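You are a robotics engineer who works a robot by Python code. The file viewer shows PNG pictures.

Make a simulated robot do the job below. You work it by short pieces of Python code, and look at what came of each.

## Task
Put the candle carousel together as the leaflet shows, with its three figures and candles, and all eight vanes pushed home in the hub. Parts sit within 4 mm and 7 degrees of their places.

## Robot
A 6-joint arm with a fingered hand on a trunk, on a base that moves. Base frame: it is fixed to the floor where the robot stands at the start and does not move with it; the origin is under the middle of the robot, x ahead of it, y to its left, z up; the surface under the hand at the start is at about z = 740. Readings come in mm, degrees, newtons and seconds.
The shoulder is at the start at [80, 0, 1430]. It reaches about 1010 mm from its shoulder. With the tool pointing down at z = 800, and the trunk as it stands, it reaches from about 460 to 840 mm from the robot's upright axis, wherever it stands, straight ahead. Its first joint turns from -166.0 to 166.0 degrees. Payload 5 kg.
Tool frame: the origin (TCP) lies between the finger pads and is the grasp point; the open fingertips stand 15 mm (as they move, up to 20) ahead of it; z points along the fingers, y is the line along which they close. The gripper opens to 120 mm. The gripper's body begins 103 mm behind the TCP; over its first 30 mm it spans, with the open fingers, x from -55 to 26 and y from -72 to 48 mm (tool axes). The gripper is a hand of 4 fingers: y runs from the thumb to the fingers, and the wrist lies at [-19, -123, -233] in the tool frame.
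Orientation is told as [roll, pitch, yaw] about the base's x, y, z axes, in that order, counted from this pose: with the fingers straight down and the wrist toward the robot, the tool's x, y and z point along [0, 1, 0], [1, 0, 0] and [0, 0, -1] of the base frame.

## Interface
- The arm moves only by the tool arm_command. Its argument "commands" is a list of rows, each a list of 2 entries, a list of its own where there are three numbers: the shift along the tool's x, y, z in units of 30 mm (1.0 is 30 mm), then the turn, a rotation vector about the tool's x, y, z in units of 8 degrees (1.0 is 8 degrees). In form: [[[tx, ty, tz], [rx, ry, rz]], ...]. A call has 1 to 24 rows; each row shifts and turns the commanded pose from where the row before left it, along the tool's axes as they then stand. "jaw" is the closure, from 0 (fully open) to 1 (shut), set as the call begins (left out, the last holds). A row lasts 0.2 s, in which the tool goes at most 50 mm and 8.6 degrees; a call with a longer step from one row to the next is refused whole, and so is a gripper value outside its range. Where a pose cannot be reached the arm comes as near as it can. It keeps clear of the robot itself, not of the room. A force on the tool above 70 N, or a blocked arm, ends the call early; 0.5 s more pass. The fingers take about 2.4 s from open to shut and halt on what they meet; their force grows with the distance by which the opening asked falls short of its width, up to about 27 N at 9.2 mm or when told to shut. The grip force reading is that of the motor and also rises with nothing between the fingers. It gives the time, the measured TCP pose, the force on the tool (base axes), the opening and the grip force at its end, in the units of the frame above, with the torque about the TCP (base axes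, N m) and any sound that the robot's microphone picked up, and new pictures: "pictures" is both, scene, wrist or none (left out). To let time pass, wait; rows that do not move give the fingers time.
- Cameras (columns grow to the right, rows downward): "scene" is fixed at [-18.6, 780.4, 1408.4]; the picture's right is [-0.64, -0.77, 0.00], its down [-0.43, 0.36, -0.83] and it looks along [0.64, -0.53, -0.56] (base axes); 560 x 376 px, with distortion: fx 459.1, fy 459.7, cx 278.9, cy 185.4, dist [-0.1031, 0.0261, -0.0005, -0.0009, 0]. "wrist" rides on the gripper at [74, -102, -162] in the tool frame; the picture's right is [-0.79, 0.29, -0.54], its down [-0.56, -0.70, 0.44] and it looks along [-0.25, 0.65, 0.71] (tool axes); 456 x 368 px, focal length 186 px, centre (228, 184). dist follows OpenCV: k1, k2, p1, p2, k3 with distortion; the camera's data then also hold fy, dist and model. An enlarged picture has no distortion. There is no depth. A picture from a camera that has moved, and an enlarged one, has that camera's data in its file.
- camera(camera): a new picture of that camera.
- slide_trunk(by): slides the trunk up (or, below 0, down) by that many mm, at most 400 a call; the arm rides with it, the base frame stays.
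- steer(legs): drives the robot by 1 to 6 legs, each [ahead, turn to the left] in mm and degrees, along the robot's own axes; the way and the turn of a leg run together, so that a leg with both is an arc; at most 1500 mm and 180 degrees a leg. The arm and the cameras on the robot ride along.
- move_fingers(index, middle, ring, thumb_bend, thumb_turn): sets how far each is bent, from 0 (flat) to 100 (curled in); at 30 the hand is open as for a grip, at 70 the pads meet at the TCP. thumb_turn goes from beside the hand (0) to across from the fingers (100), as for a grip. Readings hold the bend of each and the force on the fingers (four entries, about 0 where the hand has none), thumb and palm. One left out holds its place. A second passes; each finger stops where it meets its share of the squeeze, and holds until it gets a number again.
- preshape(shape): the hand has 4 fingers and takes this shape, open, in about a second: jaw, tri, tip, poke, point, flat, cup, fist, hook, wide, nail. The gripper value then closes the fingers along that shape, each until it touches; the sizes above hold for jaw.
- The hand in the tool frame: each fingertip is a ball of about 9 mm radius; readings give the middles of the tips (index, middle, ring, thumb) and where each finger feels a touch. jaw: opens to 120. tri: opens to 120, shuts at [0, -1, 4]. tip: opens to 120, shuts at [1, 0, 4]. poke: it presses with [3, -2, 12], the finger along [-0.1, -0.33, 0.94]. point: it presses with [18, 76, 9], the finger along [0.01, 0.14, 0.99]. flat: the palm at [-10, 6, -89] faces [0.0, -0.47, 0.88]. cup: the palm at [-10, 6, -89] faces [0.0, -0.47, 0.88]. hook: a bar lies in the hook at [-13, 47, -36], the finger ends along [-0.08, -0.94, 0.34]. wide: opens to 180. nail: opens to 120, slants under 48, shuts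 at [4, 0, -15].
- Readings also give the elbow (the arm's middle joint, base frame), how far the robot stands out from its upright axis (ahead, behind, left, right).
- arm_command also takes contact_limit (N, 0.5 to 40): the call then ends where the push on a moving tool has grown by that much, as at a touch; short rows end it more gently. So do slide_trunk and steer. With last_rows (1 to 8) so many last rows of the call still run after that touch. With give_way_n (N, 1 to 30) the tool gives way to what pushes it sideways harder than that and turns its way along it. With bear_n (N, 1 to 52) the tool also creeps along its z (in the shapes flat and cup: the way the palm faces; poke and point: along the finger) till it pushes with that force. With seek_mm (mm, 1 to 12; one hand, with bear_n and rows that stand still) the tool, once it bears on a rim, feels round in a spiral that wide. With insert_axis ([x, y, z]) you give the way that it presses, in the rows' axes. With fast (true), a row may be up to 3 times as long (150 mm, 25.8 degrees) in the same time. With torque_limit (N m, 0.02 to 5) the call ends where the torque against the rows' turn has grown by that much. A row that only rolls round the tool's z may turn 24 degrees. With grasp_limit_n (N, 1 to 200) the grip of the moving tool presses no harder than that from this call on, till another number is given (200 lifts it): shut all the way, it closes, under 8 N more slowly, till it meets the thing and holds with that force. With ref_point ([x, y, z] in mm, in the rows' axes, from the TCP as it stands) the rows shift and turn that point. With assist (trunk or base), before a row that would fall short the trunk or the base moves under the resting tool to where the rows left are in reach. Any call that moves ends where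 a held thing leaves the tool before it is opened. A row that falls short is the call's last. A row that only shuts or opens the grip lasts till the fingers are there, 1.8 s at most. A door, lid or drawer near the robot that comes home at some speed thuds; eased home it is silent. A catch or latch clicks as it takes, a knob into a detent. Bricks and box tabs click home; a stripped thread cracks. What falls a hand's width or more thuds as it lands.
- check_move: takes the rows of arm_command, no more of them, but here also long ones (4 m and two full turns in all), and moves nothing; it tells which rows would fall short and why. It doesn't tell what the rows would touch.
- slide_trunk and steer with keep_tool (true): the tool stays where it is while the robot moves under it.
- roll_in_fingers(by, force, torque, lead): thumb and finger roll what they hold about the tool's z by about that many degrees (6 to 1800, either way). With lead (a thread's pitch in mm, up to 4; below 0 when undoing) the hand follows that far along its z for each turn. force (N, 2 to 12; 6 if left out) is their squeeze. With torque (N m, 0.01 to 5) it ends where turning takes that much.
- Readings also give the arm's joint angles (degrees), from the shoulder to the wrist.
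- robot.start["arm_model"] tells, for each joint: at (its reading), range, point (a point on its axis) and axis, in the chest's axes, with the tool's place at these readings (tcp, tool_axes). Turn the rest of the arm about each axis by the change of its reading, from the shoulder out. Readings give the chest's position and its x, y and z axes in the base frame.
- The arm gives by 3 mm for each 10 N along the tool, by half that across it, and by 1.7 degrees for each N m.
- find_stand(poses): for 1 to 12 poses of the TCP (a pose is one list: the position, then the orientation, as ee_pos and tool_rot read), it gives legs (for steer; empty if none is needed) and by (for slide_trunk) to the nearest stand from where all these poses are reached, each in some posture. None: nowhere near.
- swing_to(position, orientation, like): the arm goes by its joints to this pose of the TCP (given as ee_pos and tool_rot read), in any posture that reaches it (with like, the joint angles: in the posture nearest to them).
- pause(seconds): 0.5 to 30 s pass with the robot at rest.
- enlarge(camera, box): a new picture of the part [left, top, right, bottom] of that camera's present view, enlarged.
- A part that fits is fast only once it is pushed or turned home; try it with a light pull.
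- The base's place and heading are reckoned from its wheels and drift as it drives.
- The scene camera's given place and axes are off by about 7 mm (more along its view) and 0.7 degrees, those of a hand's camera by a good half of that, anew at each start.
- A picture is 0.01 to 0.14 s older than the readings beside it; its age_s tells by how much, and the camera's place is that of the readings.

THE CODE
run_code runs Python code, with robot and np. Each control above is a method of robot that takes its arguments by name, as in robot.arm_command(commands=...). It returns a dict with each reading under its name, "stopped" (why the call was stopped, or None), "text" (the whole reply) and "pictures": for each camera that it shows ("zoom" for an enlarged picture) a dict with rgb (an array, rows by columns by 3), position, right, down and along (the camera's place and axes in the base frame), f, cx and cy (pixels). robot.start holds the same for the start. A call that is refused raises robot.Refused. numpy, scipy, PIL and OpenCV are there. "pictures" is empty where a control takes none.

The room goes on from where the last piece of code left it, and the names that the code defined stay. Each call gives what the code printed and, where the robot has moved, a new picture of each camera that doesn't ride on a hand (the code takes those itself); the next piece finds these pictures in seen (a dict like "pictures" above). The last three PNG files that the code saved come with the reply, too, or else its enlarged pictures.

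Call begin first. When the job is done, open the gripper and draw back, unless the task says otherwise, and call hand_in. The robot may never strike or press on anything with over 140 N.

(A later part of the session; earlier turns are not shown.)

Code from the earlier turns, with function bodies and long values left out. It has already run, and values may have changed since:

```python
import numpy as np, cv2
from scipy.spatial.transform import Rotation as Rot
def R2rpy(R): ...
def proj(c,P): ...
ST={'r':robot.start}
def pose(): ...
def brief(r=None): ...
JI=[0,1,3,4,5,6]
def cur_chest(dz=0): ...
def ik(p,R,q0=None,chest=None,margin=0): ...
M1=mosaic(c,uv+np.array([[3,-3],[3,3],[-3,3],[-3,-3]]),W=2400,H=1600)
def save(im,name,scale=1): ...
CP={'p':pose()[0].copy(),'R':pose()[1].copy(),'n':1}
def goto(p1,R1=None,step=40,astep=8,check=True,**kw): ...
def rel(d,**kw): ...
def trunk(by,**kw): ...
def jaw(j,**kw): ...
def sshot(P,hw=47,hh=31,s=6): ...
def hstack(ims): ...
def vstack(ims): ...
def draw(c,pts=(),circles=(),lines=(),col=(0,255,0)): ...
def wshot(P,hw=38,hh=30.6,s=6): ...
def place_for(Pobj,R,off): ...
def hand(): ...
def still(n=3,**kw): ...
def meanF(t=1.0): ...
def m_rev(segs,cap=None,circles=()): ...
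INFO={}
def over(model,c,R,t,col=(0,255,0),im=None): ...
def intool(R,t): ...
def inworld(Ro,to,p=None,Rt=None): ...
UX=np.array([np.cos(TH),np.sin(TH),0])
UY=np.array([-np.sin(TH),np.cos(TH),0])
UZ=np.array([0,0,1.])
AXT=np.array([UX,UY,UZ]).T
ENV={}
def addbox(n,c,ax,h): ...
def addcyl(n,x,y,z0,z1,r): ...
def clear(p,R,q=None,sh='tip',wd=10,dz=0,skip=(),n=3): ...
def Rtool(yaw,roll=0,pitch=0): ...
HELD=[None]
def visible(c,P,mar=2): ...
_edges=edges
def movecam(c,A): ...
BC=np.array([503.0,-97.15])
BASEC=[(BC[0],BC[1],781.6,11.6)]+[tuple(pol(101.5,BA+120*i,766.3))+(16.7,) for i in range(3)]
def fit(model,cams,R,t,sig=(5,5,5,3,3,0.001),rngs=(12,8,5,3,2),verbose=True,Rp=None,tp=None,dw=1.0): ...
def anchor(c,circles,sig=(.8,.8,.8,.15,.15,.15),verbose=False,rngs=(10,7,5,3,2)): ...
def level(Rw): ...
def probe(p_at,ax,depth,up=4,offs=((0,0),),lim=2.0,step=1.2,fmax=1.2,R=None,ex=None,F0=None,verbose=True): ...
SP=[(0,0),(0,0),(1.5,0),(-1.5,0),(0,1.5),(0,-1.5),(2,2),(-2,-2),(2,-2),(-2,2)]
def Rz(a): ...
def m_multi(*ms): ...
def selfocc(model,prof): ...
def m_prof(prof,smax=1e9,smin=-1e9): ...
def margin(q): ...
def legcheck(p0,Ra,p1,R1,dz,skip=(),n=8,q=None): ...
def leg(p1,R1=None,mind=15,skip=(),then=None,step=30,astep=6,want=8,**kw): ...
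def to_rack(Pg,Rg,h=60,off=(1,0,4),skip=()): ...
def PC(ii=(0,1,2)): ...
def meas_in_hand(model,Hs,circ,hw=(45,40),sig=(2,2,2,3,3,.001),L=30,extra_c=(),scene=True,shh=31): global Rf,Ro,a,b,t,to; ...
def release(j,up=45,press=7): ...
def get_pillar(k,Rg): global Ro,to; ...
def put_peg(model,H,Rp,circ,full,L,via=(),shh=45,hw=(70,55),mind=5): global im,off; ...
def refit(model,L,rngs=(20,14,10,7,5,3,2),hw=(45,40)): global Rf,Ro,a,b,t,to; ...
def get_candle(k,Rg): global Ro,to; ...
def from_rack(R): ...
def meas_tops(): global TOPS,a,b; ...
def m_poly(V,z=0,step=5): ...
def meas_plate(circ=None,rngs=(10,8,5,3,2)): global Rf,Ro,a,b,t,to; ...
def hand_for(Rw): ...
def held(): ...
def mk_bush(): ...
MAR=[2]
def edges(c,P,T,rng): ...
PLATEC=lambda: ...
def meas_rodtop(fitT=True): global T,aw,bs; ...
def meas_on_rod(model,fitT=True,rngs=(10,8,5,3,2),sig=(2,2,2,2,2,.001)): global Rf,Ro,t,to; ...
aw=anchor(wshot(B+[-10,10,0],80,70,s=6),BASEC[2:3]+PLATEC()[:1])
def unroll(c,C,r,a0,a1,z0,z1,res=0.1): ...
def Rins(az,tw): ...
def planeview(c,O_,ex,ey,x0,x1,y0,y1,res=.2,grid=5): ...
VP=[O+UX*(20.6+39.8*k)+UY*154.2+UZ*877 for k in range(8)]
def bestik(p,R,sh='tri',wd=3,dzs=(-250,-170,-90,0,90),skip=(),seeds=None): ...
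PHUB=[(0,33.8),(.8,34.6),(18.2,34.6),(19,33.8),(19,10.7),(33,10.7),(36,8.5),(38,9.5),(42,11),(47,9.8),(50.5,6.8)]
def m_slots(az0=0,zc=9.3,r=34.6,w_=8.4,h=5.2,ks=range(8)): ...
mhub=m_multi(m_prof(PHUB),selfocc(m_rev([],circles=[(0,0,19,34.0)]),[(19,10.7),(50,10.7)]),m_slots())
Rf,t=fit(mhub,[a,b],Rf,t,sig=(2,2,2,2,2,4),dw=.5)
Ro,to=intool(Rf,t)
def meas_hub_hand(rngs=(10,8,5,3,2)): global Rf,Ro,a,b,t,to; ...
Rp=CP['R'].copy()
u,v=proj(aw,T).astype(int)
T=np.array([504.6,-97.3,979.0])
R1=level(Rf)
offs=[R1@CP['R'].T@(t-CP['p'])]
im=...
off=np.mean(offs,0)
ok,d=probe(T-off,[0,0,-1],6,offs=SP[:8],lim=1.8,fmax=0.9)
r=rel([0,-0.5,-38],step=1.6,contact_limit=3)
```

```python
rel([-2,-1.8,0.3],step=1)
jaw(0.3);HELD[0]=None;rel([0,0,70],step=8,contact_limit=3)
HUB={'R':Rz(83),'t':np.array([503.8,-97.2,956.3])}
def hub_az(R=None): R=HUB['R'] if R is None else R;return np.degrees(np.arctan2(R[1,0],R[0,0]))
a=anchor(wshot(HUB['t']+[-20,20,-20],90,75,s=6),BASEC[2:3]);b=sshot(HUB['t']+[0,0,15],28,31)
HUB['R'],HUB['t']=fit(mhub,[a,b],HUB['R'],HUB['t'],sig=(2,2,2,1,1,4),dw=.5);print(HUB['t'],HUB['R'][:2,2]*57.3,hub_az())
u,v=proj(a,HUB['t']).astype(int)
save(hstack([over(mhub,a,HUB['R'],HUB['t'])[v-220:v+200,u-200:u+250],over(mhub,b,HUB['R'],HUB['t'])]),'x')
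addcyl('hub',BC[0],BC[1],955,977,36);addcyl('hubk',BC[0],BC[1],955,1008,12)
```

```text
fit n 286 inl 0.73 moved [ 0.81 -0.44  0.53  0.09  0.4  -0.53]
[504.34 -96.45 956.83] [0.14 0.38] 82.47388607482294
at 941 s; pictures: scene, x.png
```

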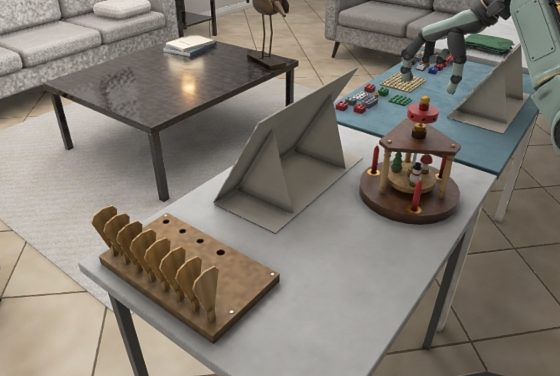

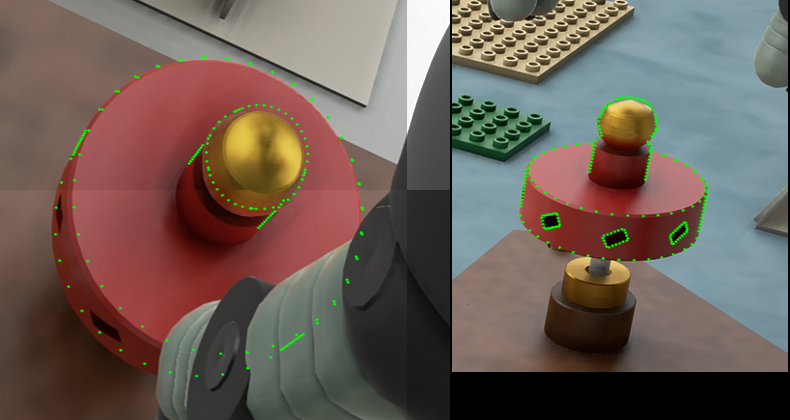

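```python
save(hstack([cv2.resize(M1[1090:1520,780:1200],None,fx=2,fy=2,interpolation=cv2.INTER_CUBIC),vstack([cv2.resize(M1[640:750,2150:2330],None,fx=3,fy=3,interpolation=cv2.INTER_CUBIC),cv2.resize(M1[1230:1450,1740:1990],None,fx=2.2,fy=2.2,interpolation=cv2.INTER_CUBIC)])]),'x')
```

```text
at 941 s; pictures: x.png
```

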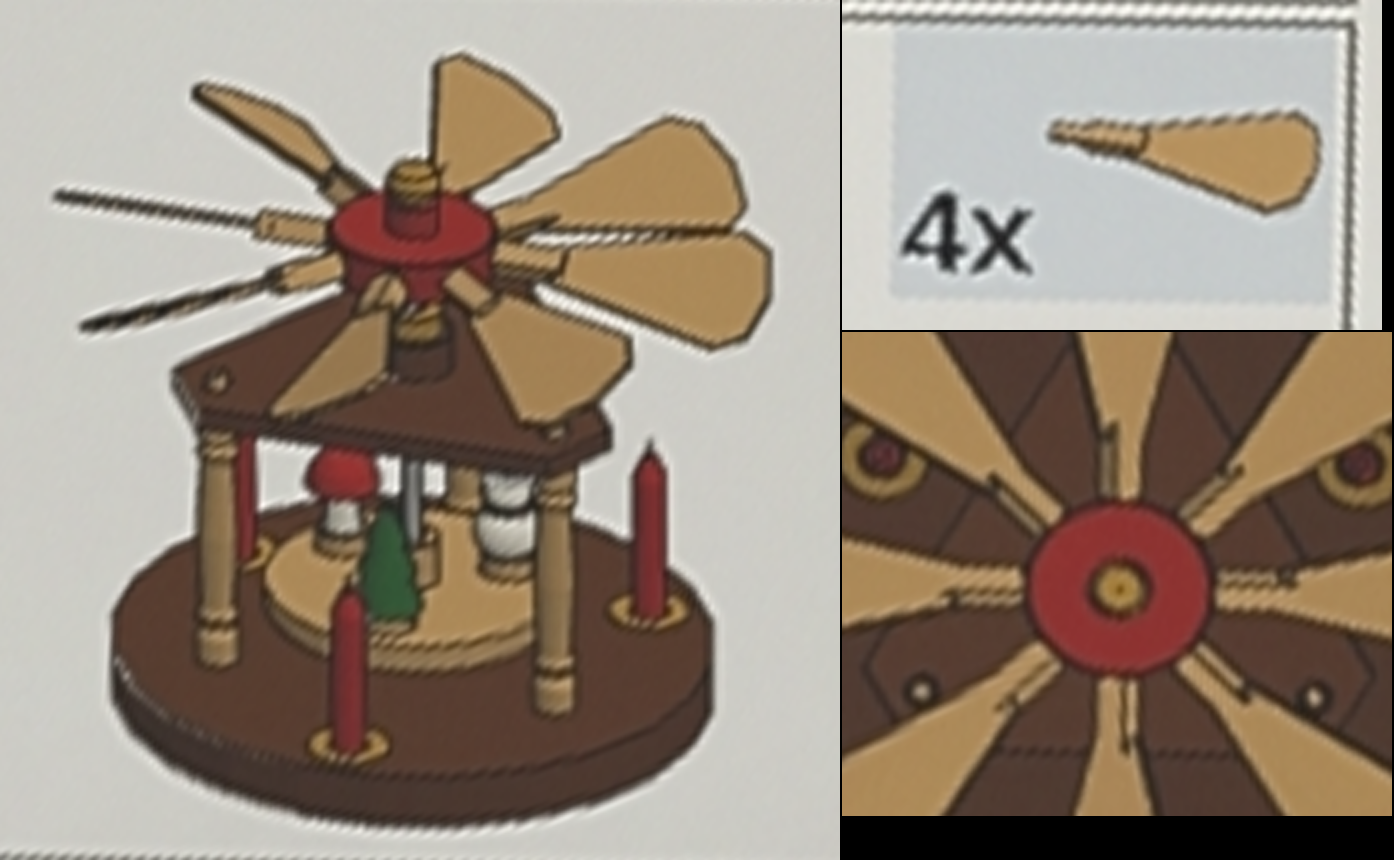

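```python
BL=np.array([(-9,24),(-30.2,99),(-21.3,113.4),(0,117),(21.3,113.4),(30.2,99),(9,24)])
def m_blade(zmin=30):
    "edges of the blade's face that looks at the camera"
    def f(c,R,t):
        o=R.T@(c['position']-t);sy=np.sign(o[1]);P=[];T=[]
        for u,v in zip(BL[:-1],BL[1:]):
            d=(v-u)/np.linalg.norm(v-u);nrm=np.array([-d[1],d[0]]);m=(u+v)/2
            side=(np.array([o[0],o[2]])-m)@nrm>0
            n=max(3,int(np.linalg.norm(v-u)/3))
            for s in (np.arange(n)+.5)/n:
                q=u+(v-u)*s
                if q[1]<zmin: continue
                for y in([1.5*sy,-1.5*sy] if side else [1.5*sy]): P.append([q[0],y,q[1]]);T.append([d[0],0,d[1]])
        return np.array(P),np.array(T)
    return f
mblade=m_blade()
RV0=np.array([-UY,UX,UZ]).T
ENV.pop('vanes')
def addvane(k): addbox('v%d'%k,VP[k]-UZ*50,AXT,[2,30,50])
for k in range(8): addvane(k)
Rg=Rtool(13.4,20,3)
jaw(0.88);hand()
Pg=VP[0]-[0,0,13]
leg([500,100,1080],Rtool(13,10))
leg([480,330,1030],Rg)
leg(place_for(Pg+[0,0,90],Rg,[0,0,4]),Rg,then=(place_for(Pg,Rg,[0,0,4]),Rg),skip=['v0','v1'])
leg(place_for(Pg+[0,0,40],Rg,[0,0,4]),Rg,skip=['v0','v1']);brief()
def locate_vane(k):
    global a,b
    t=VP[k]-[0,0,117];a=wshot(VP[k]-[0,0,25],55,45);b=sshot(VP[k]-[0,0,25],30,36)
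    m=m_blade(70)
    R,t=fit(m,[b],RV0,t,sig=(.3,.3,.3,1.5,1.5,1.5),dw=.5,verbose=False,rngs=(8,5,3,2));tops=t+R[:,2]*117;i1=INFO['inl']
    Rw,tw=fit(m,[a],R,t,sig=(2,2,1,.1,.1,.3),dw=.5,verbose=False,rngs=(12,8,5,3,2));topw=tw+Rw[:,2]*117
    print('top by scene',(tops-VP[k])@AXT,'%.2f'%i1,'by wrist',(topw-VP[k])@AXT,'%.2f'%INFO['inl'])
    return topw,hstack([over(m,a,Rw,tw),over(m,b,R,t)])
top,im=locate_vane(0);save(im,'x')
```

```text
w 13.5 gf 0.1 ff [0.1, 0.0, 0.0, 0.1, 0.0] tips [11.2, 15.5, 4.6] [-10.8, 16.0, 5.1] [0.2, -17.1, 4.5] touch None F [0.5, 0.3, -0.7] M [-0.01, 0.0, -0.01]
t 949.7 pos [468.5, 520.0, 907.3] rot [20.2, -2.7, 13.4] F [0.4, 0.6, -0.1] M [-0.04, 0.02, 0.03] w 13.4 gf 0.0 stop None snd None
top by scene [-0.88  0.88 -0.01] 0.72 by wrist [0.37 1.33 0.26] 0.85
at 950 s; pictures: scene, x.png
```

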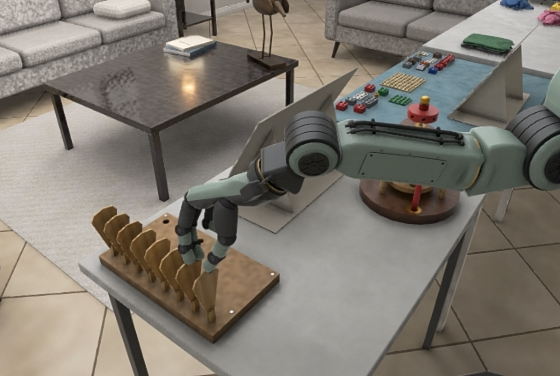

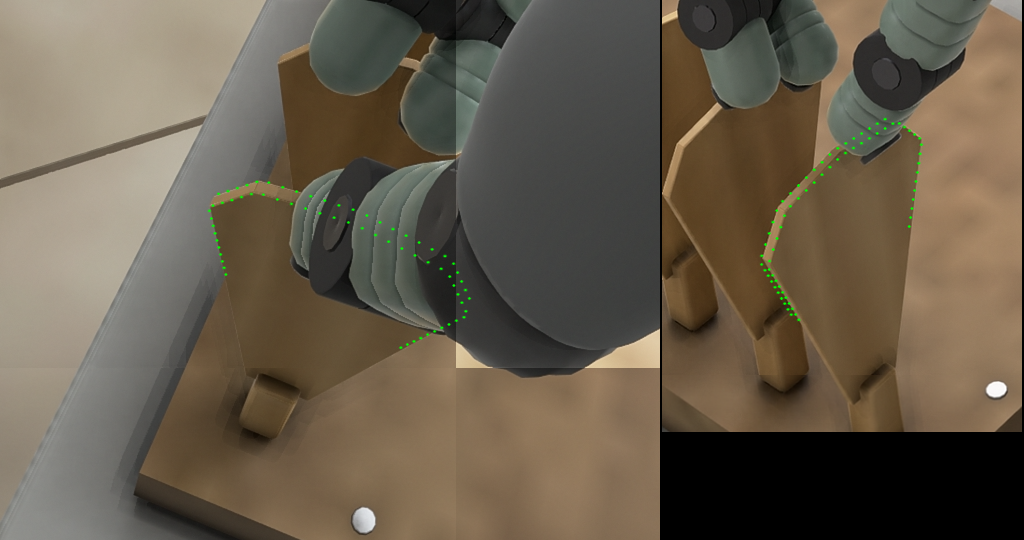

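```python
Pg=VP[0]+UY*1-[0,0,14]-UX*1.0
r=goto(place_for(Pg+[0,0,22],Rg,[0,0,4]),Rg,step=6)
r=goto(place_for(Pg,Rg,[0,0,4]),Rg,step=2.5,contact_limit=2.5);brief();hand()
a=wshot(Pg);b=sshot(Pg,28,31);save(hstack([a['rgb'],b['rgb']]),'x')
```

```text
t 953.6 pos [466.0, 516.5, 868.2] rot [19.8, -3.1, 13.4] F [-1.5, -1.7, 0.4] M [0.0, -0.04, -0.05] w 13.2 gf 0.1 stop stopped in row 9: the force on the tool changed by as much as was asked; the commanded pose now lies on the row's line, as far along as the tool got snd None
w 13.2 gf 0.1 ff [0.0, 2.2, 0.0, 0.0, 0.0] tips [11.2, 15.5, 4.6] [-10.8, 16.0, 4.1] [0.2, -17.1, 4.5] touch [None, [-10.4, 46.3, -9.8], None, None] F [-1.5, -1.7, 0.4] M [0.0, -0.04, -0.05]
at 954 s; pictures: scene, x.png
```

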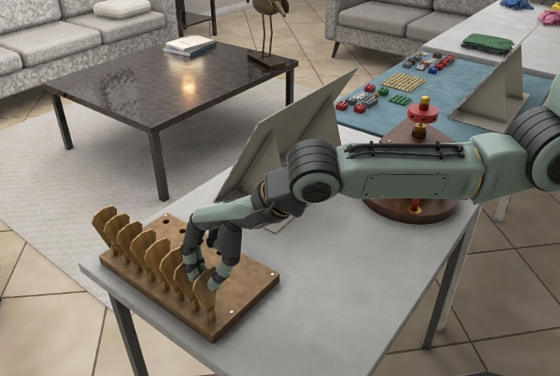

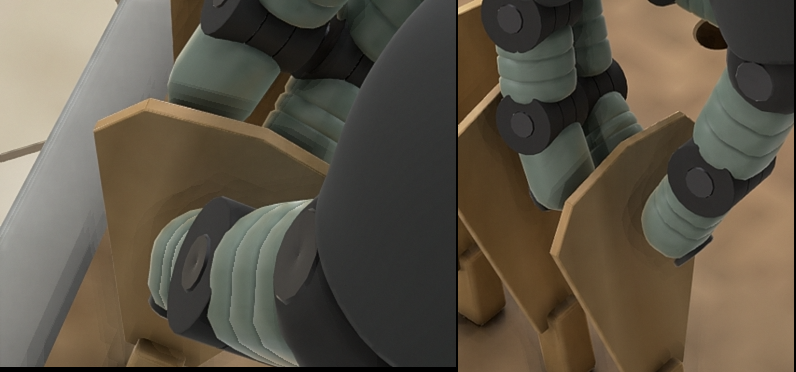

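```python
jaw(1,grasp_limit_n=18);still(3);hand()
p0=pose()[0]
r=rel([0,0,12],step=3,contact_limit=6);print(r['stopped'] is not None,meanF(.6));hand()
r=rel([0,0,25],step=5,contact_limit=6);print(r['stopped'] is not None,meanF(.6));hand()
d=pose()[0]-p0;Ro,to=intool(RV0,VP[0]+UY*1-[0,0,117]+d);Rf,t=inworld(Ro,to)
a=wshot(t+[0,0,45],55,50);b=sshot(t+[0,0,50],30,45)
Rf,t=fit(mblade,[a,b],Rf,t,sig=(5,5,2,4,4,4),dw=.5,rngs=(24,16,12,8,5,3,2));Ro,to=intool(Rf,t);print(t,Rot.from_matrix(RV0.T@Rf).as_rotvec(degrees=True),to)
save(hstack([over(mblade,a,Rf,t),over(mblade,b,Rf,t)]),'x')
```

```text
w 0.0 gf 18.5 ff [8.4, 7.4, 0.1, 0.0, 15.9] tips [12.1, 8.1, 4.7] [-10.9, 8.9, 3.5] [0.0, -7.6, 3.6] touch [[12.1, 2.2, 4.0], [-10.6, 4.0, 4.7], None, [0.8, -0.4, 4.0]] F [0.0, 0.7, 0.4] M [0.0, 0.02, -0.05]
False [-0.07  0.41 -0.35]
w 0.0 gf 17.8 ff [8.4, 7.3, 0.1, 0.0, 15.9] tips [12.1, 8.1, 4.7] [-10.9, 8.9, 3.5] [0.0, -7.6, 3.6] touch [[11.7, 2.2, 4.0], [-11.3, 2.6, 3.9], None, [0.1, -0.8, 4.2]] F [-0.1, 0.2, -0.6] M [0.01, 0.02, -0.04]
False [ 0.19 -0.29 -0.41]
w 0.0 gf 18.3 ff [8.9, 7.4, 0.0, 0.0, 16.3] tips [12.1, 8.1, 4.7] [-10.9, 8.9, 3.5] [0.0, -7.6, 3.6] touch [[10.8, 2.0, 3.8], [-11.1, 3.4, 4.1], None, [0.0, -1.3, 4.9]] F [0.6, -0.1, 0.2] M [0.01, 0.01, -0.01]
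fit n 139 inl 0.84 moved [ 2.67 -2.82  1.07 -1.43 -0.47  3.22]
[467.01 515.59 797.87] [-1.43 -0.47  3.22] [-37.48  -5.44  98.84]
at 960 s; pictures: scene, x.png
```

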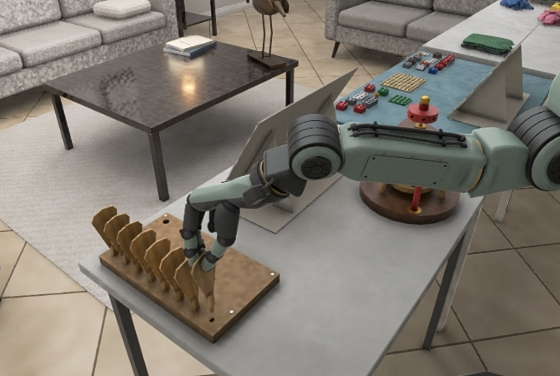

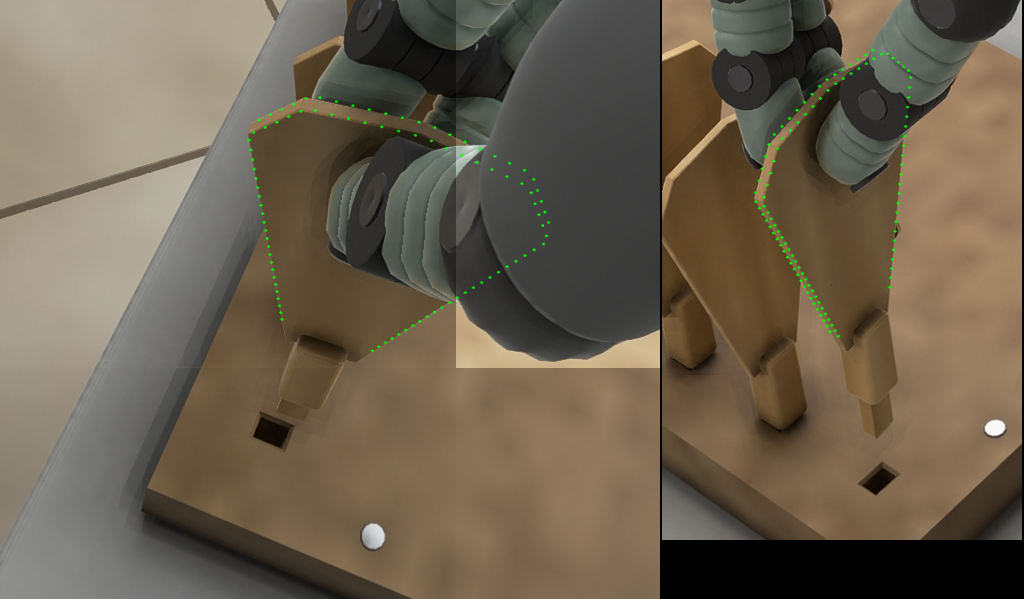

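```python
ENV.pop('v0',None)
def heldvane(): return np.array([np.r_[to+Ro@[x,0,z],r] for x,z,r in[(0,-12,5),(0,0,8),(0,12,8),(0,25,9),(0,40,12),(0,60,18),(-12,80,12),(12,80,12),(-20,100,10),(20,100,10),(0,108,9)]])
HELD[0]=heldvane()
rel([-20,-5,60],step=15)
def meas_vane_free(rngs=(12,8,5,3,2),model=None):
    global a,b,Rf,t,Ro,to
    model=model or mblade
    Rf,t=inworld(Ro,to);a=wshot(t+Rf[:,2]*40,55,50);b=sshot(t+Rf[:,2]*45,42,45)
    Rf,t=fit(model,[a,b],Rf,t,sig=(3,3,2,2,2,2),dw=.5,rngs=rngs,verbose=False);Ro,to=intool(Rf,t);print('inl %.2f'%INFO['inl'],to,Rot.from_matrix(Ro).as_rotvec(degrees=True))
leg([400,330,960],Rz(-45)@Rg);meanF(1);meas_vane_free()
i1=planeview(b,t,Rf[:,0],Rf[:,2],-15,15,-24,36,res=.12);i0=planeview(a,t,Rf[:,0],Rf[:,2],-15,15,-24,36,res=.12);V1=(a,b,Rf,t)
leg([400,330,960],Rz(25)@Rg);meanF(1);meas_vane_free()
i2=planeview(b,t,Rf[:,1],Rf[:,2],-15,15,-24,36,res=.12);V2=(a,b,Rf,t)
for V in(V1,V2): print(V[2].T@(V[1]['position']-V[3]),V[2].T@(V[0]['position']-V[3]))
save(hstack([i1,i2,i0]),'x',1.3)
```

```text
inl 0.74 [-34.48  -7.15  99.09] [  6.68 160.39   7.86]
trunk -70 chest 1414.8
inl 0.81 [-35.45  -6.18  99.21] [  3.45 160.31   7.09]
[-220.31 -584.98  533.27] [ -25.92 -118.27  277.96]
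[-611.28  -36.98  549.77] [ -19.69 -118.96  278.48]
at 969 s; pictures: scene, x.png
```

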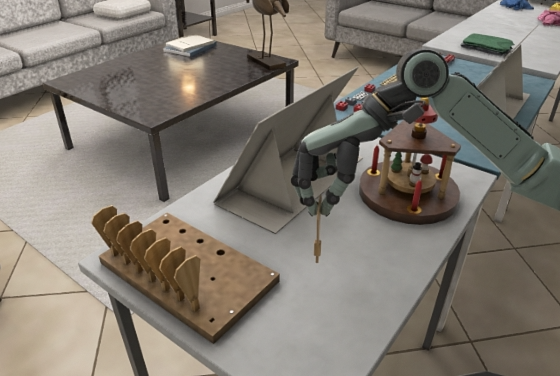

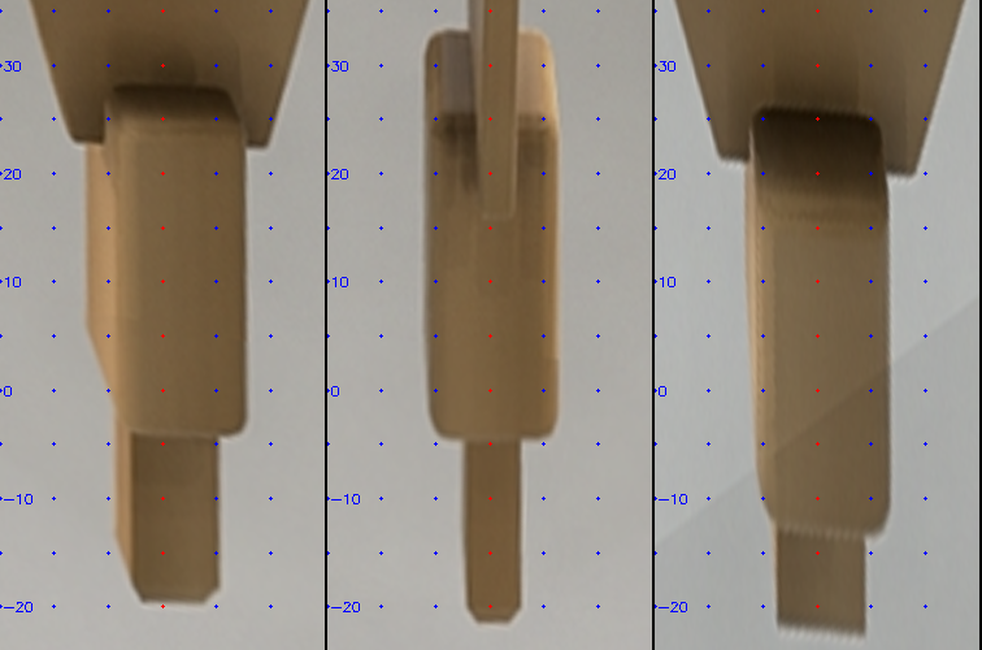

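```python
def boxverts(hx,hy,z0,z1,c0=0,c1=0,ce=0):
    V=[]
    for z,c in((z0,c0),(z0+c0,0),(z1-c1,0),(z1,c1)):
        for sx in(-1,1):
            for sy in(-1,1):
                V+=[[sx*(hx-c),sy*(hy-c-ce),z],[sx*(hx-c-ce),sy*(hy-c),z]]
    return np.unique(np.round(V,3),axis=0)
def m_convex(V,step=1.2,keep=lambda P:np.ones(len(P),bool)):
    def f(c,R,t):
        h=cv2.convexHull(proj(c,V@R.T+t).astype(np.float32),returnPoints=False).ravel();P=[];T=[]
        for i,j in zip(h,np.roll(h,-1)):
            L=np.linalg.norm(V[j]-V[i])
            if L<0.8: continue
            n=max(1,int(L/step))
            for s in(np.arange(n)+.5)/n: P.append(V[i]+(V[j]-V[i])*s);T.append((V[j]-V[i])/L)
        P=np.array(P);T=np.array(T);k=keep(P);return P[k],T[k]
    return f
def occ_by(model,inside,rng=60):
    def f(c,R,t):
        P,T=model(c,R,t)
        if not len(P): return P,T
        o=R.T@(c['position']-t);D=o-P;D/=np.linalg.norm(D,axis=1)[:,None]
        Q=P[:,None]+D[:,None]*np.arange(0.5,rng,0.7)[None,:,None];k=~inside(Q).any(1);return P[k],T[k]
    return f
def in_neck(Q,m=0.4): return (abs(Q[...,0])<6+m)&(abs(Q[...,1])<6+m)&(Q[...,2]>.5-m)&(Q[...,2]<28+m)
def in_blade(Q,m=0.4): return (abs(Q[...,1])<1.5+m)&(abs(Q[...,0])<np.interp(Q[...,2],[23,99,113.4,117],[9,30.2,21.3,0],left=-9,right=-9)+m)
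BL=np.array([(-9,23),(-30.2,99),(-21.3,113.4),(0,117),(21.3,113.4),(30.2,99),(9,23)]);mblade=m_blade(26)
TIPZ=-17.7
mten=occ_by(m_convex(boxverts(4,2.45,TIPZ,0.5,c0=1.0),step=.8,keep=lambda P:P[:,2]<0),lambda Q:in_neck(Q)|in_blade(Q))
mneck=occ_by(m_convex(boxverts(6,6,0.5,28,c0=.7,c1=.7,ce=.7),step=1.5,keep=lambda P:P[:,2]<22),in_blade)
mvane=m_multi(occ_by(mblade,lambda Q:in_neck(Q,-.1)),mneck,mten)
meas_vane_free(model=mvane);im=hstack([over(mvane,a,Rf,t),over(mvane,b,Rf,t)]);save(im,'x',.9)
def slotframe(az,Rh=None,th=None):
    "vane pose when home in the slot that faces azimuth az"
    th=HUB['t'] if th is None else th;Rh=HUB['R'] if Rh is None else Rh
    k=np.round((az-hub_az(Rh))/45);Rk=Rh@Rz(45*k);n,e,z=Rk.T
    u=e*np.cos(np.radians(30))+z*.5;return np.array([u,np.cross(n,u),n]).T,th+z*9.3+n*34.1
Rv,tv=slotframe(82);Ri=Rv@Ro.T;pi_=tv-Ri@to;print(pi_,R2rpy(Ri),ST['r']['chest position'])
for dz in(-200,-140,-80,0,60):
    q,e=ik(pi_,Ri,[-37,12,0,89,-116,-100,43],cur_chest(dz));q2,e2=ik(pi_+Rv[:,2]*60,Ri,q,cur_chest(dz));print(dz,q[JI].round(),round(e,1),round(margin(q)),round(margin(q2)),clear(pi_,Ri,q,'tri',0,dz),clear(pi_+Rv[:,2]*60,Ri,q2,'tri',0,dz))
```

```text
inl 0.75 [-35.32  -5.99  99.05] [  3.44 160.4    6.94]
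[521.78  41.91 963.24] [-79.9  -62.73   2.89] [-0.0, -0.2, 1416.2]
-200 [ -39.    6.  102. -119.  -90.   39.] 0.0 21 20 [(22, 'table'), (50, 'plate'), (53, 'p0')] [(18, 'table'), (78, 'strut1'), (80, 'rack')]
-140 [ -39.    5.   93. -119.  -95.   48.] 0.0 20 15 [(50, 'plate'), (53, 'p0'), (57, 'table')] [(57, 'table'), (78, 'strut1'), (80, 'rack')]
-80 [ -39.    5.   82. -118.  -99.   57.] 0.0 16 10 [(50, 'plate'), (53, 'p0'), (77, 'table')] [(77, 'table'), (78, 'strut1'), (80, 'rack')]
0 [ -39.    9.   64. -115. -106.   71.] 0.0 9 3 [(50, 'plate'), (53, 'p0'), (77, 'table')] [(77, 'table'), (78, 'strut1'), (80, 'rack')]
60 [ -39.   16.   42. -110. -112.   85.] 0.0 3 0 [(50, 'plate'), (53, 'p0'), (77, 'table')] [(77, 'table'), (78, 'strut1'), (80, 'rack')]
at 969 s; pictures: x.png
```

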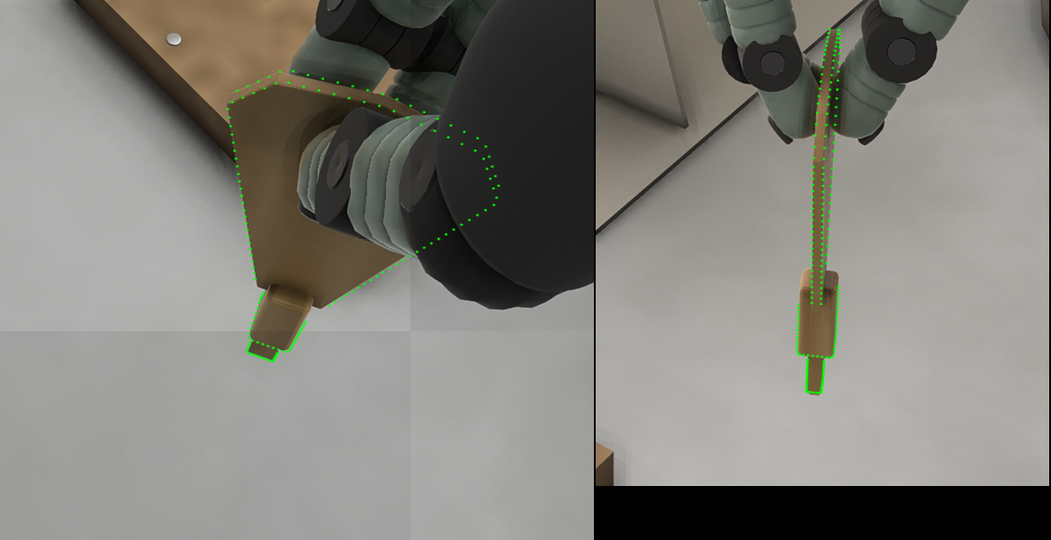

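```python
CHI=1300
def set_chest(z):
    dz=z-ST['r']['chest position'][2]
    if abs(dz)>15:
        m,c,_=legcheck(CP['p'],CP['R'],CP['p']+[0,0,1],CP['R'],dz)
        if m<2 or c[0][0]<15: raise RuntimeError('chest %s %s'%(m,c))
        trunk(dz,keep_tool=True)
def slerp(Ra,Rb,s): return Ra@Rot.from_rotvec(Rot.from_matrix(Ra.T@Rb).as_rotvec()*s).as_matrix()
Rhalf=slerp(Rg,Ri,.5)
W=[(CP['p'],CP['R']),(np.array([450,260,960.]),Rhalf),(pi_+Rv[:,2]*110+[-20,0,0],Ri),(pi_+Rv[:,2]*48,Ri)]
dz=CHI-ST['r']['chest position'][2];q=None
for (p0,Ra),(p1,R1) in zip(W[:-1],W[1:]):
    m,c,q=legcheck(p0,Ra,p1,R1,dz,q=q);print(round(m),c,q[JI].round())
```

```text
6 [(97, 'table'), (107, 'rack'), (141, 'strut1')] [ -66.   10.  119.  -76. -104.   32.]
8 [(58, 'rack'), (62, 'plate'), (68, 'p0')] [ -50.   16.   74. -120. -107.   49.]
8 [(30, 'hub'), (46, 'p0'), (51, 'plate')] [ -43.   10.   82. -119. -101.   51.]
at 969 s; pictures: none, as the robot has not moved
```

```python
leg(W[1][0],slerp(Rg,Ri,.25));set_chest(CHI+15)
leg(W[1][0],W[1][1],want=3);leg(*W[2],want=3);set_chest(CHI);leg(*W[3],want=3,step=15,contact_limit=4);meanF(1);brief();hand();print(ST['r']['joint angles'],ST['r']['chest position'])
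Rf,t=inworld(Ro,to)
a=wshot((t+tv)/2+Rv[:,2]*15,70,60);b=sshot(tv+Rv[:,2]*45,47,31)
save(hstack([over(mhub,c,HUB['R'],HUB['t'],col=(0,200,255),im=over(mvane,c,Rf,t)) for c in(a,b)]),'x',1)
```

```text
t 981.9 pos [526.3, 88.0, 962.4] rot [-80.1, -62.6, 3.3] F [0.4, 0.0, 0.5] M [0.0, 0.01, -0.02] w 0.2 gf 18.3 stop None snd None
w 0.2 gf 18.3 ff [8.6, 8.1, 0.1, 0.0, 16.7] tips [11.3, 7.9, 2.9] [-10.9, 8.9, 3.5] [0.0, -7.6, 3.6] touch [[11.9, 1.9, 3.4], [-11.0, 1.7, 3.5], None, [0.2, -0.8, 3.1]] F [0.4, 0.0, 0.5] M [0.0, 0.01, -0.02]
[-43.4, 9.7, 0.0, 80.2, -118.7, -101.8, 52.7] [0.3, 0.4, 1315.4]
at 982 s; pictures: scene, x.png
```

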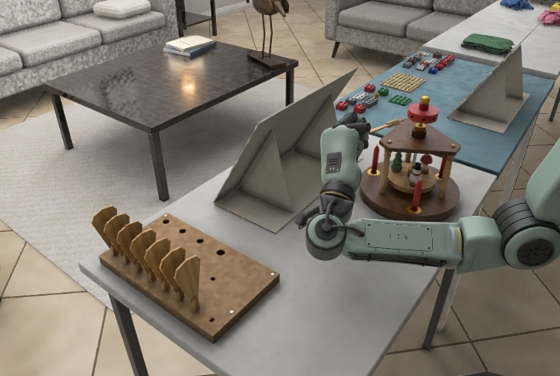

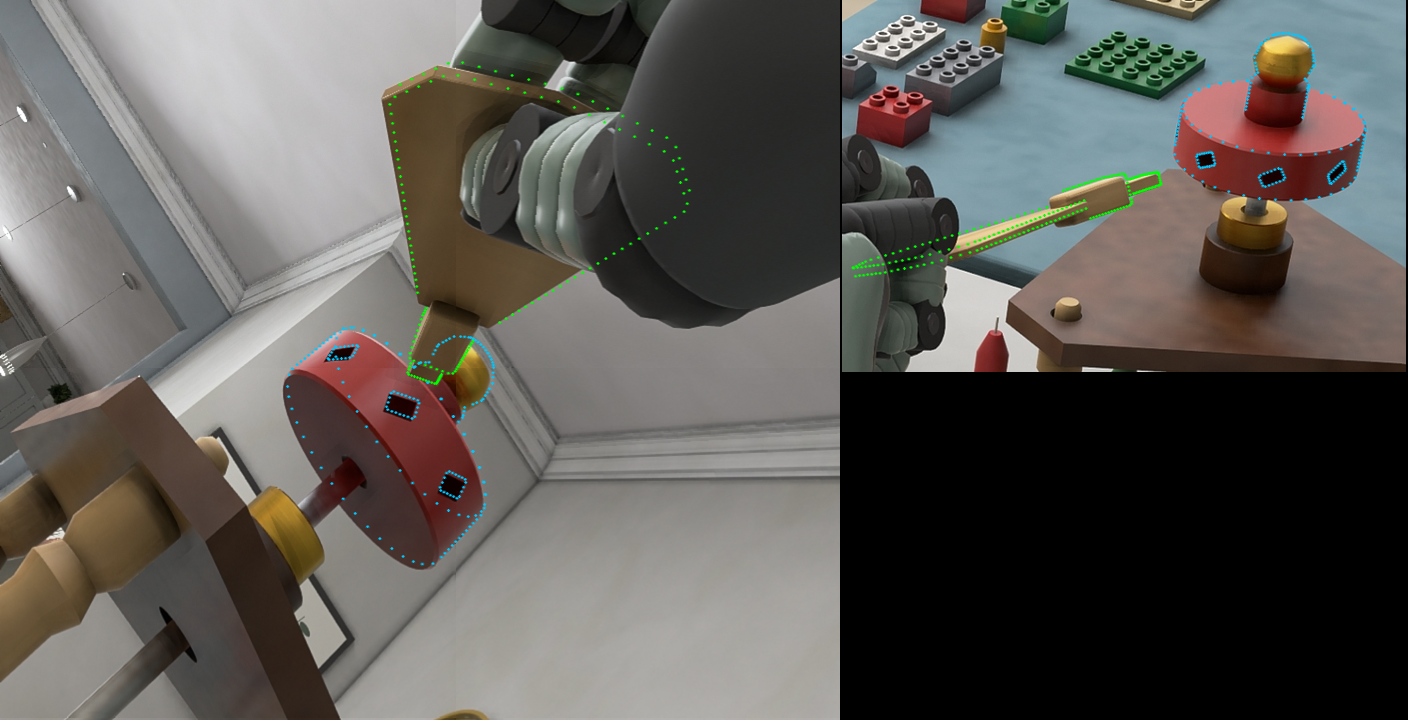

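```python
FILLED=set()
OCC=[np.zeros((0,4))]
def occluded(c,P,S):
    if not len(S): return np.zeros(len(P),bool)
    o=c['position'];D=P-o;L=np.linalg.norm(D,axis=1);D=D/L[:,None];V=S[:,:3]-o;s=D@V.T;d2=(V**2).sum(1)[None]-s**2
    return ((d2<S[:,3]**2)&(s>0)&(s<L[:,None]+1)).any(1)
def edges(c,P,T,rng):
    e,n,ok,w_=_edges(c,P,T,rng);return e,n,ok&visible(c,P,MAR[0])&~occluded(c,P,OCC[0]),w_
def vane_spheres(R,t,tenon=True):
    S=[(0,z,4.6) for z in(-15,-11,-7,-3)]*tenon+[(0,z,8.2) for z in(5,10,15,20,25)]
    S+=[(x,z,4.5) for z in np.arange(28,117,6) for x in np.arange(-30,31,6) if abs(x)<np.interp(z,[23,99,113.4,117],[9,30.2,21.3,5])-1]
    return np.array([np.r_[t+R@[x,0,z],r] for x,z,r in S])
def slot_k(k,Rh=None,th=None):
    Rh=HUB['R'] if Rh is None else Rh;return slotframe(hub_az(Rh)+45*k,Rh,th)
def filled_spheres():
    return np.vstack([np.zeros((0,4))]+[vane_spheres(*slot_k(k),tenon=False) for k in FILLED])
def mhub2(c,R,t):
    o=R.T@(c['position']-t)
    ms=[m_prof(PHUB[:4]+[(19,10.7)],smax=19),m_slots(ks=[k for k in range(8) if k not in FILLED])]
    if o[2]>19: ms+=[selfocc(m_rev([],circles=[(0,0,19,34.0)]),[(19,10.7),(50,10.7)]),m_prof(PHUB,smin=19)]
    if o[2]<0: ms+=[m_rev([],circles=[(0,0,0,34.0)])]
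    return m_multi(*ms)(c,R,t)
def meas_ins(k,rngs=(8,5,3,2),hubsig=(1,1,.5,.7,.7,4),hrngs=(8,5,3,2),pic=True,vsig=(2,2,1.5,1.5,1.5,1.5)):
    "vane in the frame of slot k: tip offset (along the slot's long side, short side, outward) and turn errors"
    global a,b,Rf,t,Ro,to,Rv,tv,ERR,AERR
    Rf,t=inworld(Ro,to);Rv,tv=slot_k(k)
    a=wshot(tv+Rv[:,2]*28,66,56);b=sshot(tv+Rv[:,2]*40,46,31)
    OCC[0]=np.vstack([vane_spheres(Rf,t),filled_spheres()])
    HUB['R'],HUB['t']=fit(mhub2,[b],HUB['R'],HUB['t'],sig=hubsig,dw=.4,verbose=False,rngs=hrngs,Rp=Rz(hub_az()),tp=HUB0);i1=INFO['inl']
    Rw,tw=fit(mhub2,[a],HUB['R'],HUB['t'],sig=(1.5,1.5,1.5,.3,.3,.6),dw=.4,verbose=False,rngs=(10,7,5,3,2));i2=INFO['inl']
    dR=Rw@HUB['R'].T;a=movecam(a,(dR,tw,HUB['t']));A=a['A']
    OCC[0]=filled_spheres()
    Rf,t=A[0].T@Rf,A[0].T@(t-A[1])+A[2]
    Rf,t=fit(mvane,[a,b],Rf,t,sig=vsig,dw=.4,verbose=False,rngs=rngs);i3=INFO['inl']
    Ro,to=intool(A[0]@Rf,A[0]@(t-A[2])+A[1])
    loc=m_multi(mneck,mten);Rl,tl=fit(loc,[a,b],Rf,t,sig=(.6,.6,.6,.2,.2,.2),dw=.6,verbose=False,rngs=(4,3,2));t=tl
    OCC[0]=np.zeros((0,4));Rv,tv=slot_k(k)
    ERR=Rv.T@(t+Rf[:,2]*TIPZ-tv);AERR=Rot.from_matrix(Rv.T@Rf).as_rotvec(degrees=True)
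    print('tip',ERR,'ang',AERR,'hub az %.1f'%(hub_az()+45*k),HUB['t']-HUB0,'inl %.2f %.2f %.2f'%(i1,i2,i3))
    if not pic: return
    ia=over(mhub2,a,HUB['R'],HUB['t'],col=(0,200,255),im=over(mvane,a,Rf,t));ib=over(mhub2,b,HUB['R'],HUB['t'],col=(0,200,255),im=over(mvane,b,Rf,t))
    u,v=proj(a,tv).astype(int);return hstack([ia[max(0,v-220):v+150,max(0,u-190):u+190],ib])
HUB0=np.array([504.0,-96.8,956.7])
meas_ins(0,rngs=(12,8,5,3,2))
def servo_ins(k,gap,n=3,rot=True):
    global OFFS
    OFFS=[]
    for i in range(n):
        dR=Rv@Rf.T if rot and i<n-1 and np.linalg.norm(AERR)>0.8 else np.eye(3)
        R1=dR@CP['R'];OFFS=[dR@o for o in OFFS+[t+Rf[:,2]*TIPZ-CP['p']]]
        g=gap+(n-1-i)*1.5+(5 if np.linalg.norm(AERR)>2 and i==0 else 0)
        goto(tv+Rv[:,2]*g-np.mean(OFFS[-3:],0),R1,step=6,astep=2,check=False,contact_limit=4);meanF(.5)
        im=meas_ins(k,pic=i==n-1)
    OFFS.append(t+Rf[:,2]*TIPZ-CP['p'])
    return im,np.mean(OFFS[-3:],0)
im,off=servo_ins(0,4);save(im,'x',1.3)
```

```text
tip [ 1.63 -1.19 30.06] ang [ 0.56 -1.11 -0.36] hub az 82.6 [0.41 0.51 0.2 ] inl 0.81 0.85 0.85
tip [0.85 0.14 8.67] ang [0.07 0.1  0.34] hub az 82.6 [0.41 0.46 0.21] inl 0.81 0.84 0.82
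tip [0.76 0.03 7.54] ang [-0.3  -0.26 -0.64] hub az 82.7 [0.44 0.45 0.2 ] inl 0.82 0.85 0.93
tip [-1.37  0.78  4.01] ang [-0.15  0.48  0.21] hub az 82.6 [0.35 0.4  0.21] inl 0.83 0.82 0.89
at 987 s; pictures: scene, x.png
```

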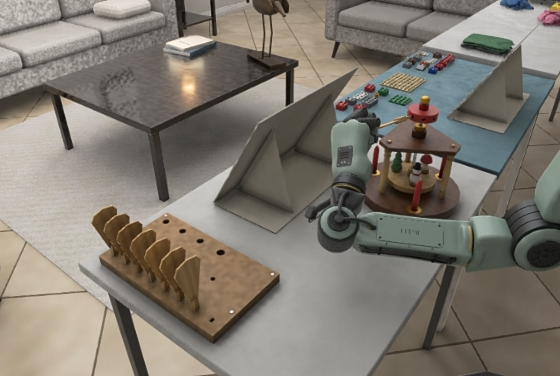

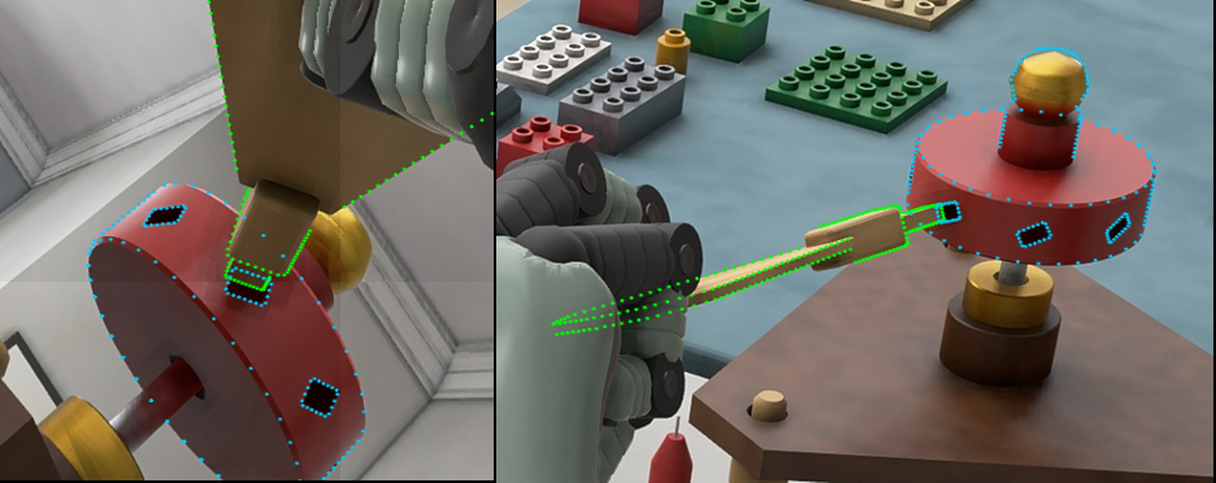

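```python
F0=meanF(2)
def try_in(k,depth=4):
    Rv0,tv0=slot_k(k)
    r=goto(tv0-Rv0[:,2]*depth-off,step=1.3,contact_limit=1.8,check=False);F=meanF(.8)-F0
    im=meas_ins(k);print('  stop',r['stopped'] is not None,'F',Rv.T@F);return im
im=try_in(0);save(im,'x',1.1)
```

```text
tip [-0.33  0.61 -3.  ] ang [-0.48  0.57 -0.1 ] hub az 82.7 [1.   0.69 0.24] inl 0.84 0.62 0.86
  stop False F [-0.13 -0.27  0.23]
at 991 s; pictures: scene, x.png
```

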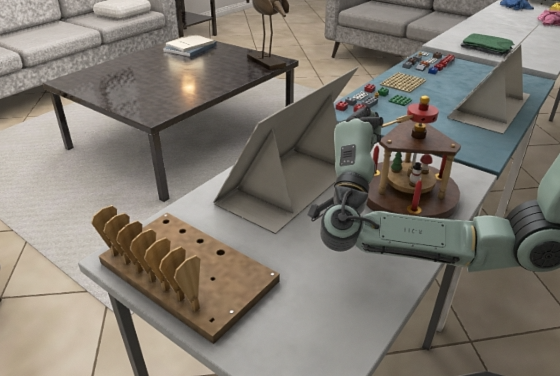

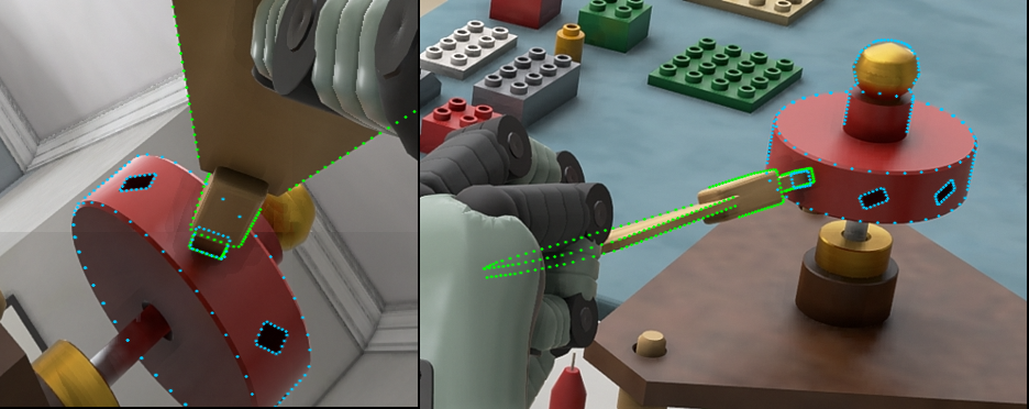

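```python
SKIP=set()
def mhub2(c,R,t):
    o=R.T@(c['position']-t)
    ms=[m_prof(PHUB[:4]+[(19,10.7)],smax=19),m_slots(ks=[k for k in range(8) if k not in FILLED|SKIP])]
    if o[2]>19: ms+=[selfocc(m_rev([],circles=[(0,0,19,34.0)]),[(19,10.7),(50,10.7)]),m_prof(PHUB,smin=19)]
    if o[2]<0: ms+=[m_rev([],circles=[(0,0,0,34.0)])]
    return m_multi(*ms)(c,R,t)
mten_out=mten
def mten(c,R,t):
    P,T=mten_out(c,R,t);d=(P@R.T+t-HUB['t'])[:,:2];k=np.linalg.norm(d,axis=1)>35.0;return P[k],T[k]
mvane=m_multi(occ_by(mblade,lambda Q:in_neck(Q,-.1)),mneck,mten)
SKIP={0};n0=Rv[:,2].copy()
for i in range(5):
    r=rel(-n0*3.5,step=1.2,contact_limit=2.5,check=False);F=meanF(.8)-F0
    im=meas_ins(0);print('  stop',r['stopped'] is not None,'F',Rv.T@F,'moved',(pose()[0]+off-tv)@n0)
    if (Rv.T@F)[2]>1.8 or ERR[2]<-17.5: break
save(im,'x',1.1);hand()
```

```text
tip [-0.32  0.3  -6.51] ang [-0.38  0.55  0.3 ] hub az 82.7 [0.73 0.5  0.23] inl 0.84 0.69 0.93
  stop False F [-0.08  0.09  0.5 ] moved -6.30542586492988
tip [  0.28  -0.13 -11.15] ang [-1.29 -1.68 -0.4 ] hub az 84.4 [-0.01  0.22  0.16] inl 0.85 0.76 0.91
  stop False F [-0.16 -0.17  0.08] moved -10.54590177827018
tip [  0.14  -0.25 -13.31] ang [-2.38 -2.97 -0.88] hub az 86.0 [-0.05 -0.05  0.29] inl 0.87 0.65 0.92
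  stop False F [-0.27  0.01  0.3 ] moved -11.937855502776289
tip [  0.23  -0.34 -16.11] ang [-2.16 -2.66 -0.01] hub az 86.2 [-0.49 -0.41  0.37] inl 0.86 0.78 0.93
  stop False F [-0.41  0.07  0.4 ] moved -16.153561452734536
tip [  0.09   0.35 -16.77] ang [-1.46 -2.34 -0.1 ] hub az 85.0 [-1.36 -1.75  0.69] inl 0.82 0.72 0.93
  stop False F [-0.49  0.07  0.69] moved -17.133979569484016
w 0.1 gf 17.8 ff [8.3, 7.2, 0.0, 0.1, 15.5] tips [10.4, 8.1, 4.5] [-12.2, 9.3, 4.1] [-1.8, -7.8, 3.1] touch [[9.8, 2.4, 4.1], [-11.8, 1.3, 4.1], None, [-1.2, -0.8, 3.8]] F [-0.3, -0.5, -0.1] M [-0.01, 0.03, 0.04]
at 1000 s; pictures: scene, x.png
```

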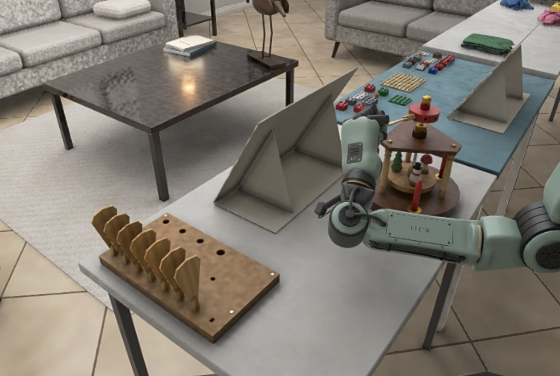

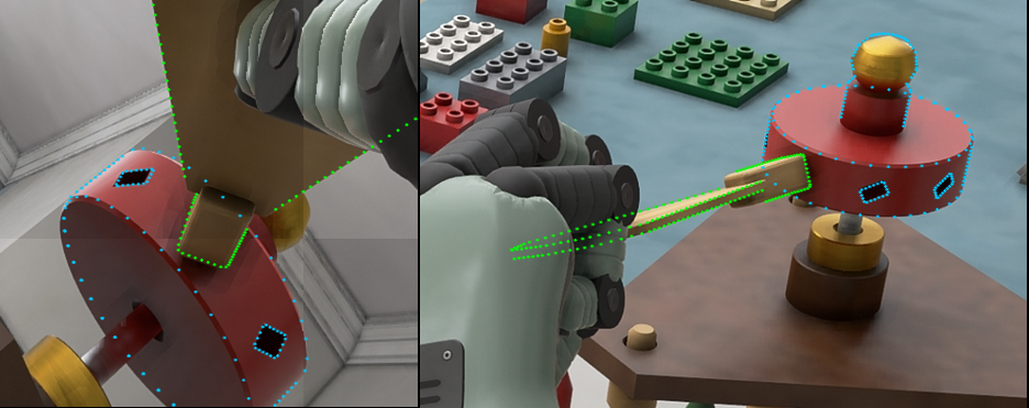

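```python
def base_shift():
    b=sshot(np.r_[BC,775],55,31);m=m_rev([],circles=[(x-BC[0],y-BC[1],z-766,r) for x,y,z,r in BASEC[1:]])
    R,t=fit(m,[b],np.eye(3),np.r_[BC,766],sig=(5,5,.01,.001,.001,3),dw=.5,verbose=False);return np.r_[t[:2]-BC,hub_az(R),INFO['inl'],INFO['n']]
print(base_shift())
for i in range(6):
    r=rel(-n0*1.5,step=1.5,check=False);F=meanF(.8)-F0
    im=meas_ins(0,hubsig=(2,2,1,1.5,1.5,4));print('  F',Rv.T@F,'moved %.1f'%((pose()[0]+off-HUB0)@n0-34.1),'base',base_shift())
    if (Rv.T@F)[2]>3.5: break
save(im,'x',1.1);hand();print(r['text'])
```

```text
[-0.99 -2.73 -1.31  0.74 50.  ]
tip [ -0.26   0.66 -16.96] ang [-0.45 -1.67  1.34] hub az 84.8 [-2.31 -2.49  1.24] inl 0.82 0.72 0.82
  F [-0.02 -0.24  0.69] moved -20.7 base [-0.55 -2.61 -0.98  0.73 48.  ]
tip [ -0.32   0.81 -16.94] ang [ 0.03 -1.4   1.99] hub az 84.7 [-2.07 -2.74  1.33] inl 0.83 0.61 0.79
  F [0.05 0.11 1.99] moved -21.2 base [-0.53 -2.59 -0.96  0.73 48.  ]
tip [ -0.66   0.61 -17.3 ] ang [ 0.01 -0.33  1.23] hub az 83.9 [-2.36 -3.03  1.39] inl 0.81 0.74 0.83
  F [-0.14  0.17  4.26] moved -22.6 base [-0.54 -2.61 -0.96  0.7  47.  ]
w 0.1 gf 18.2 ff [8.7, 7.2, 0.0, 0.1, 15.6] tips [10.4, 8.1, 4.5] [-12.2, 9.3, 4.1] [-1.8, -7.8, 3.1] touch [[9.8, 1.4, 3.7], [-12.0, 2.2, 4.8], None, [-0.7, -1.3, 4.0]] F [1.1, 4.2, -0.2] M [0.04, 0.02, -0.03]
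clock: 1003.0
ee_pos: [519.1, 34.8, 965.1]
tool_rot: [-77.8, -62.7, 1.6]
force: [0.5, 3.3, 0.9]
moment: [0.04, 0.02, 0.04]
gripper_width: 0.1
finger_force: 17.8
shape: tri
bend: [70.0, 70.0, 100.0, 70.0, 100.0]
finger forces: [8.6, 7.2, 0.1, 0.1, 15.7, 0.1]
fingertips: [[10.4, 8.1, 4.5], [-12.2, 9.3, 4.1], [-33.1, -5.5, -78.5], [-1.8, -7.8, 3.1]]
touch: [[10.1, 0.7, 4.1], [-12.3, 2.1, 3.3], -, [-1.8, -0.7, 3.4]]
joint angles: [-38.8, 3.6, 0.0, 89.1, -117.7, -96.3, 53.4]
elbow: [129.7, 41.3, 908.4]
joints allow a turn about the tool's z of: [30.0, -130.0]
trunk travel left (down, up): [-592.0, 248.0]
robot x, y, heading: [0.3, -0.1, 0.1]
stands out: [554.0, 296.0, 338.0, 338.0]
chest position: [0.4, 1.2, 1313.6]
chest axes: [[1.0, 0.0001, -0.0001], [-0.0001, 1.0, -0.0006], [0.0001, 0.0006, 1.0]]
at 1004 s; pictures: scene, x.png
```

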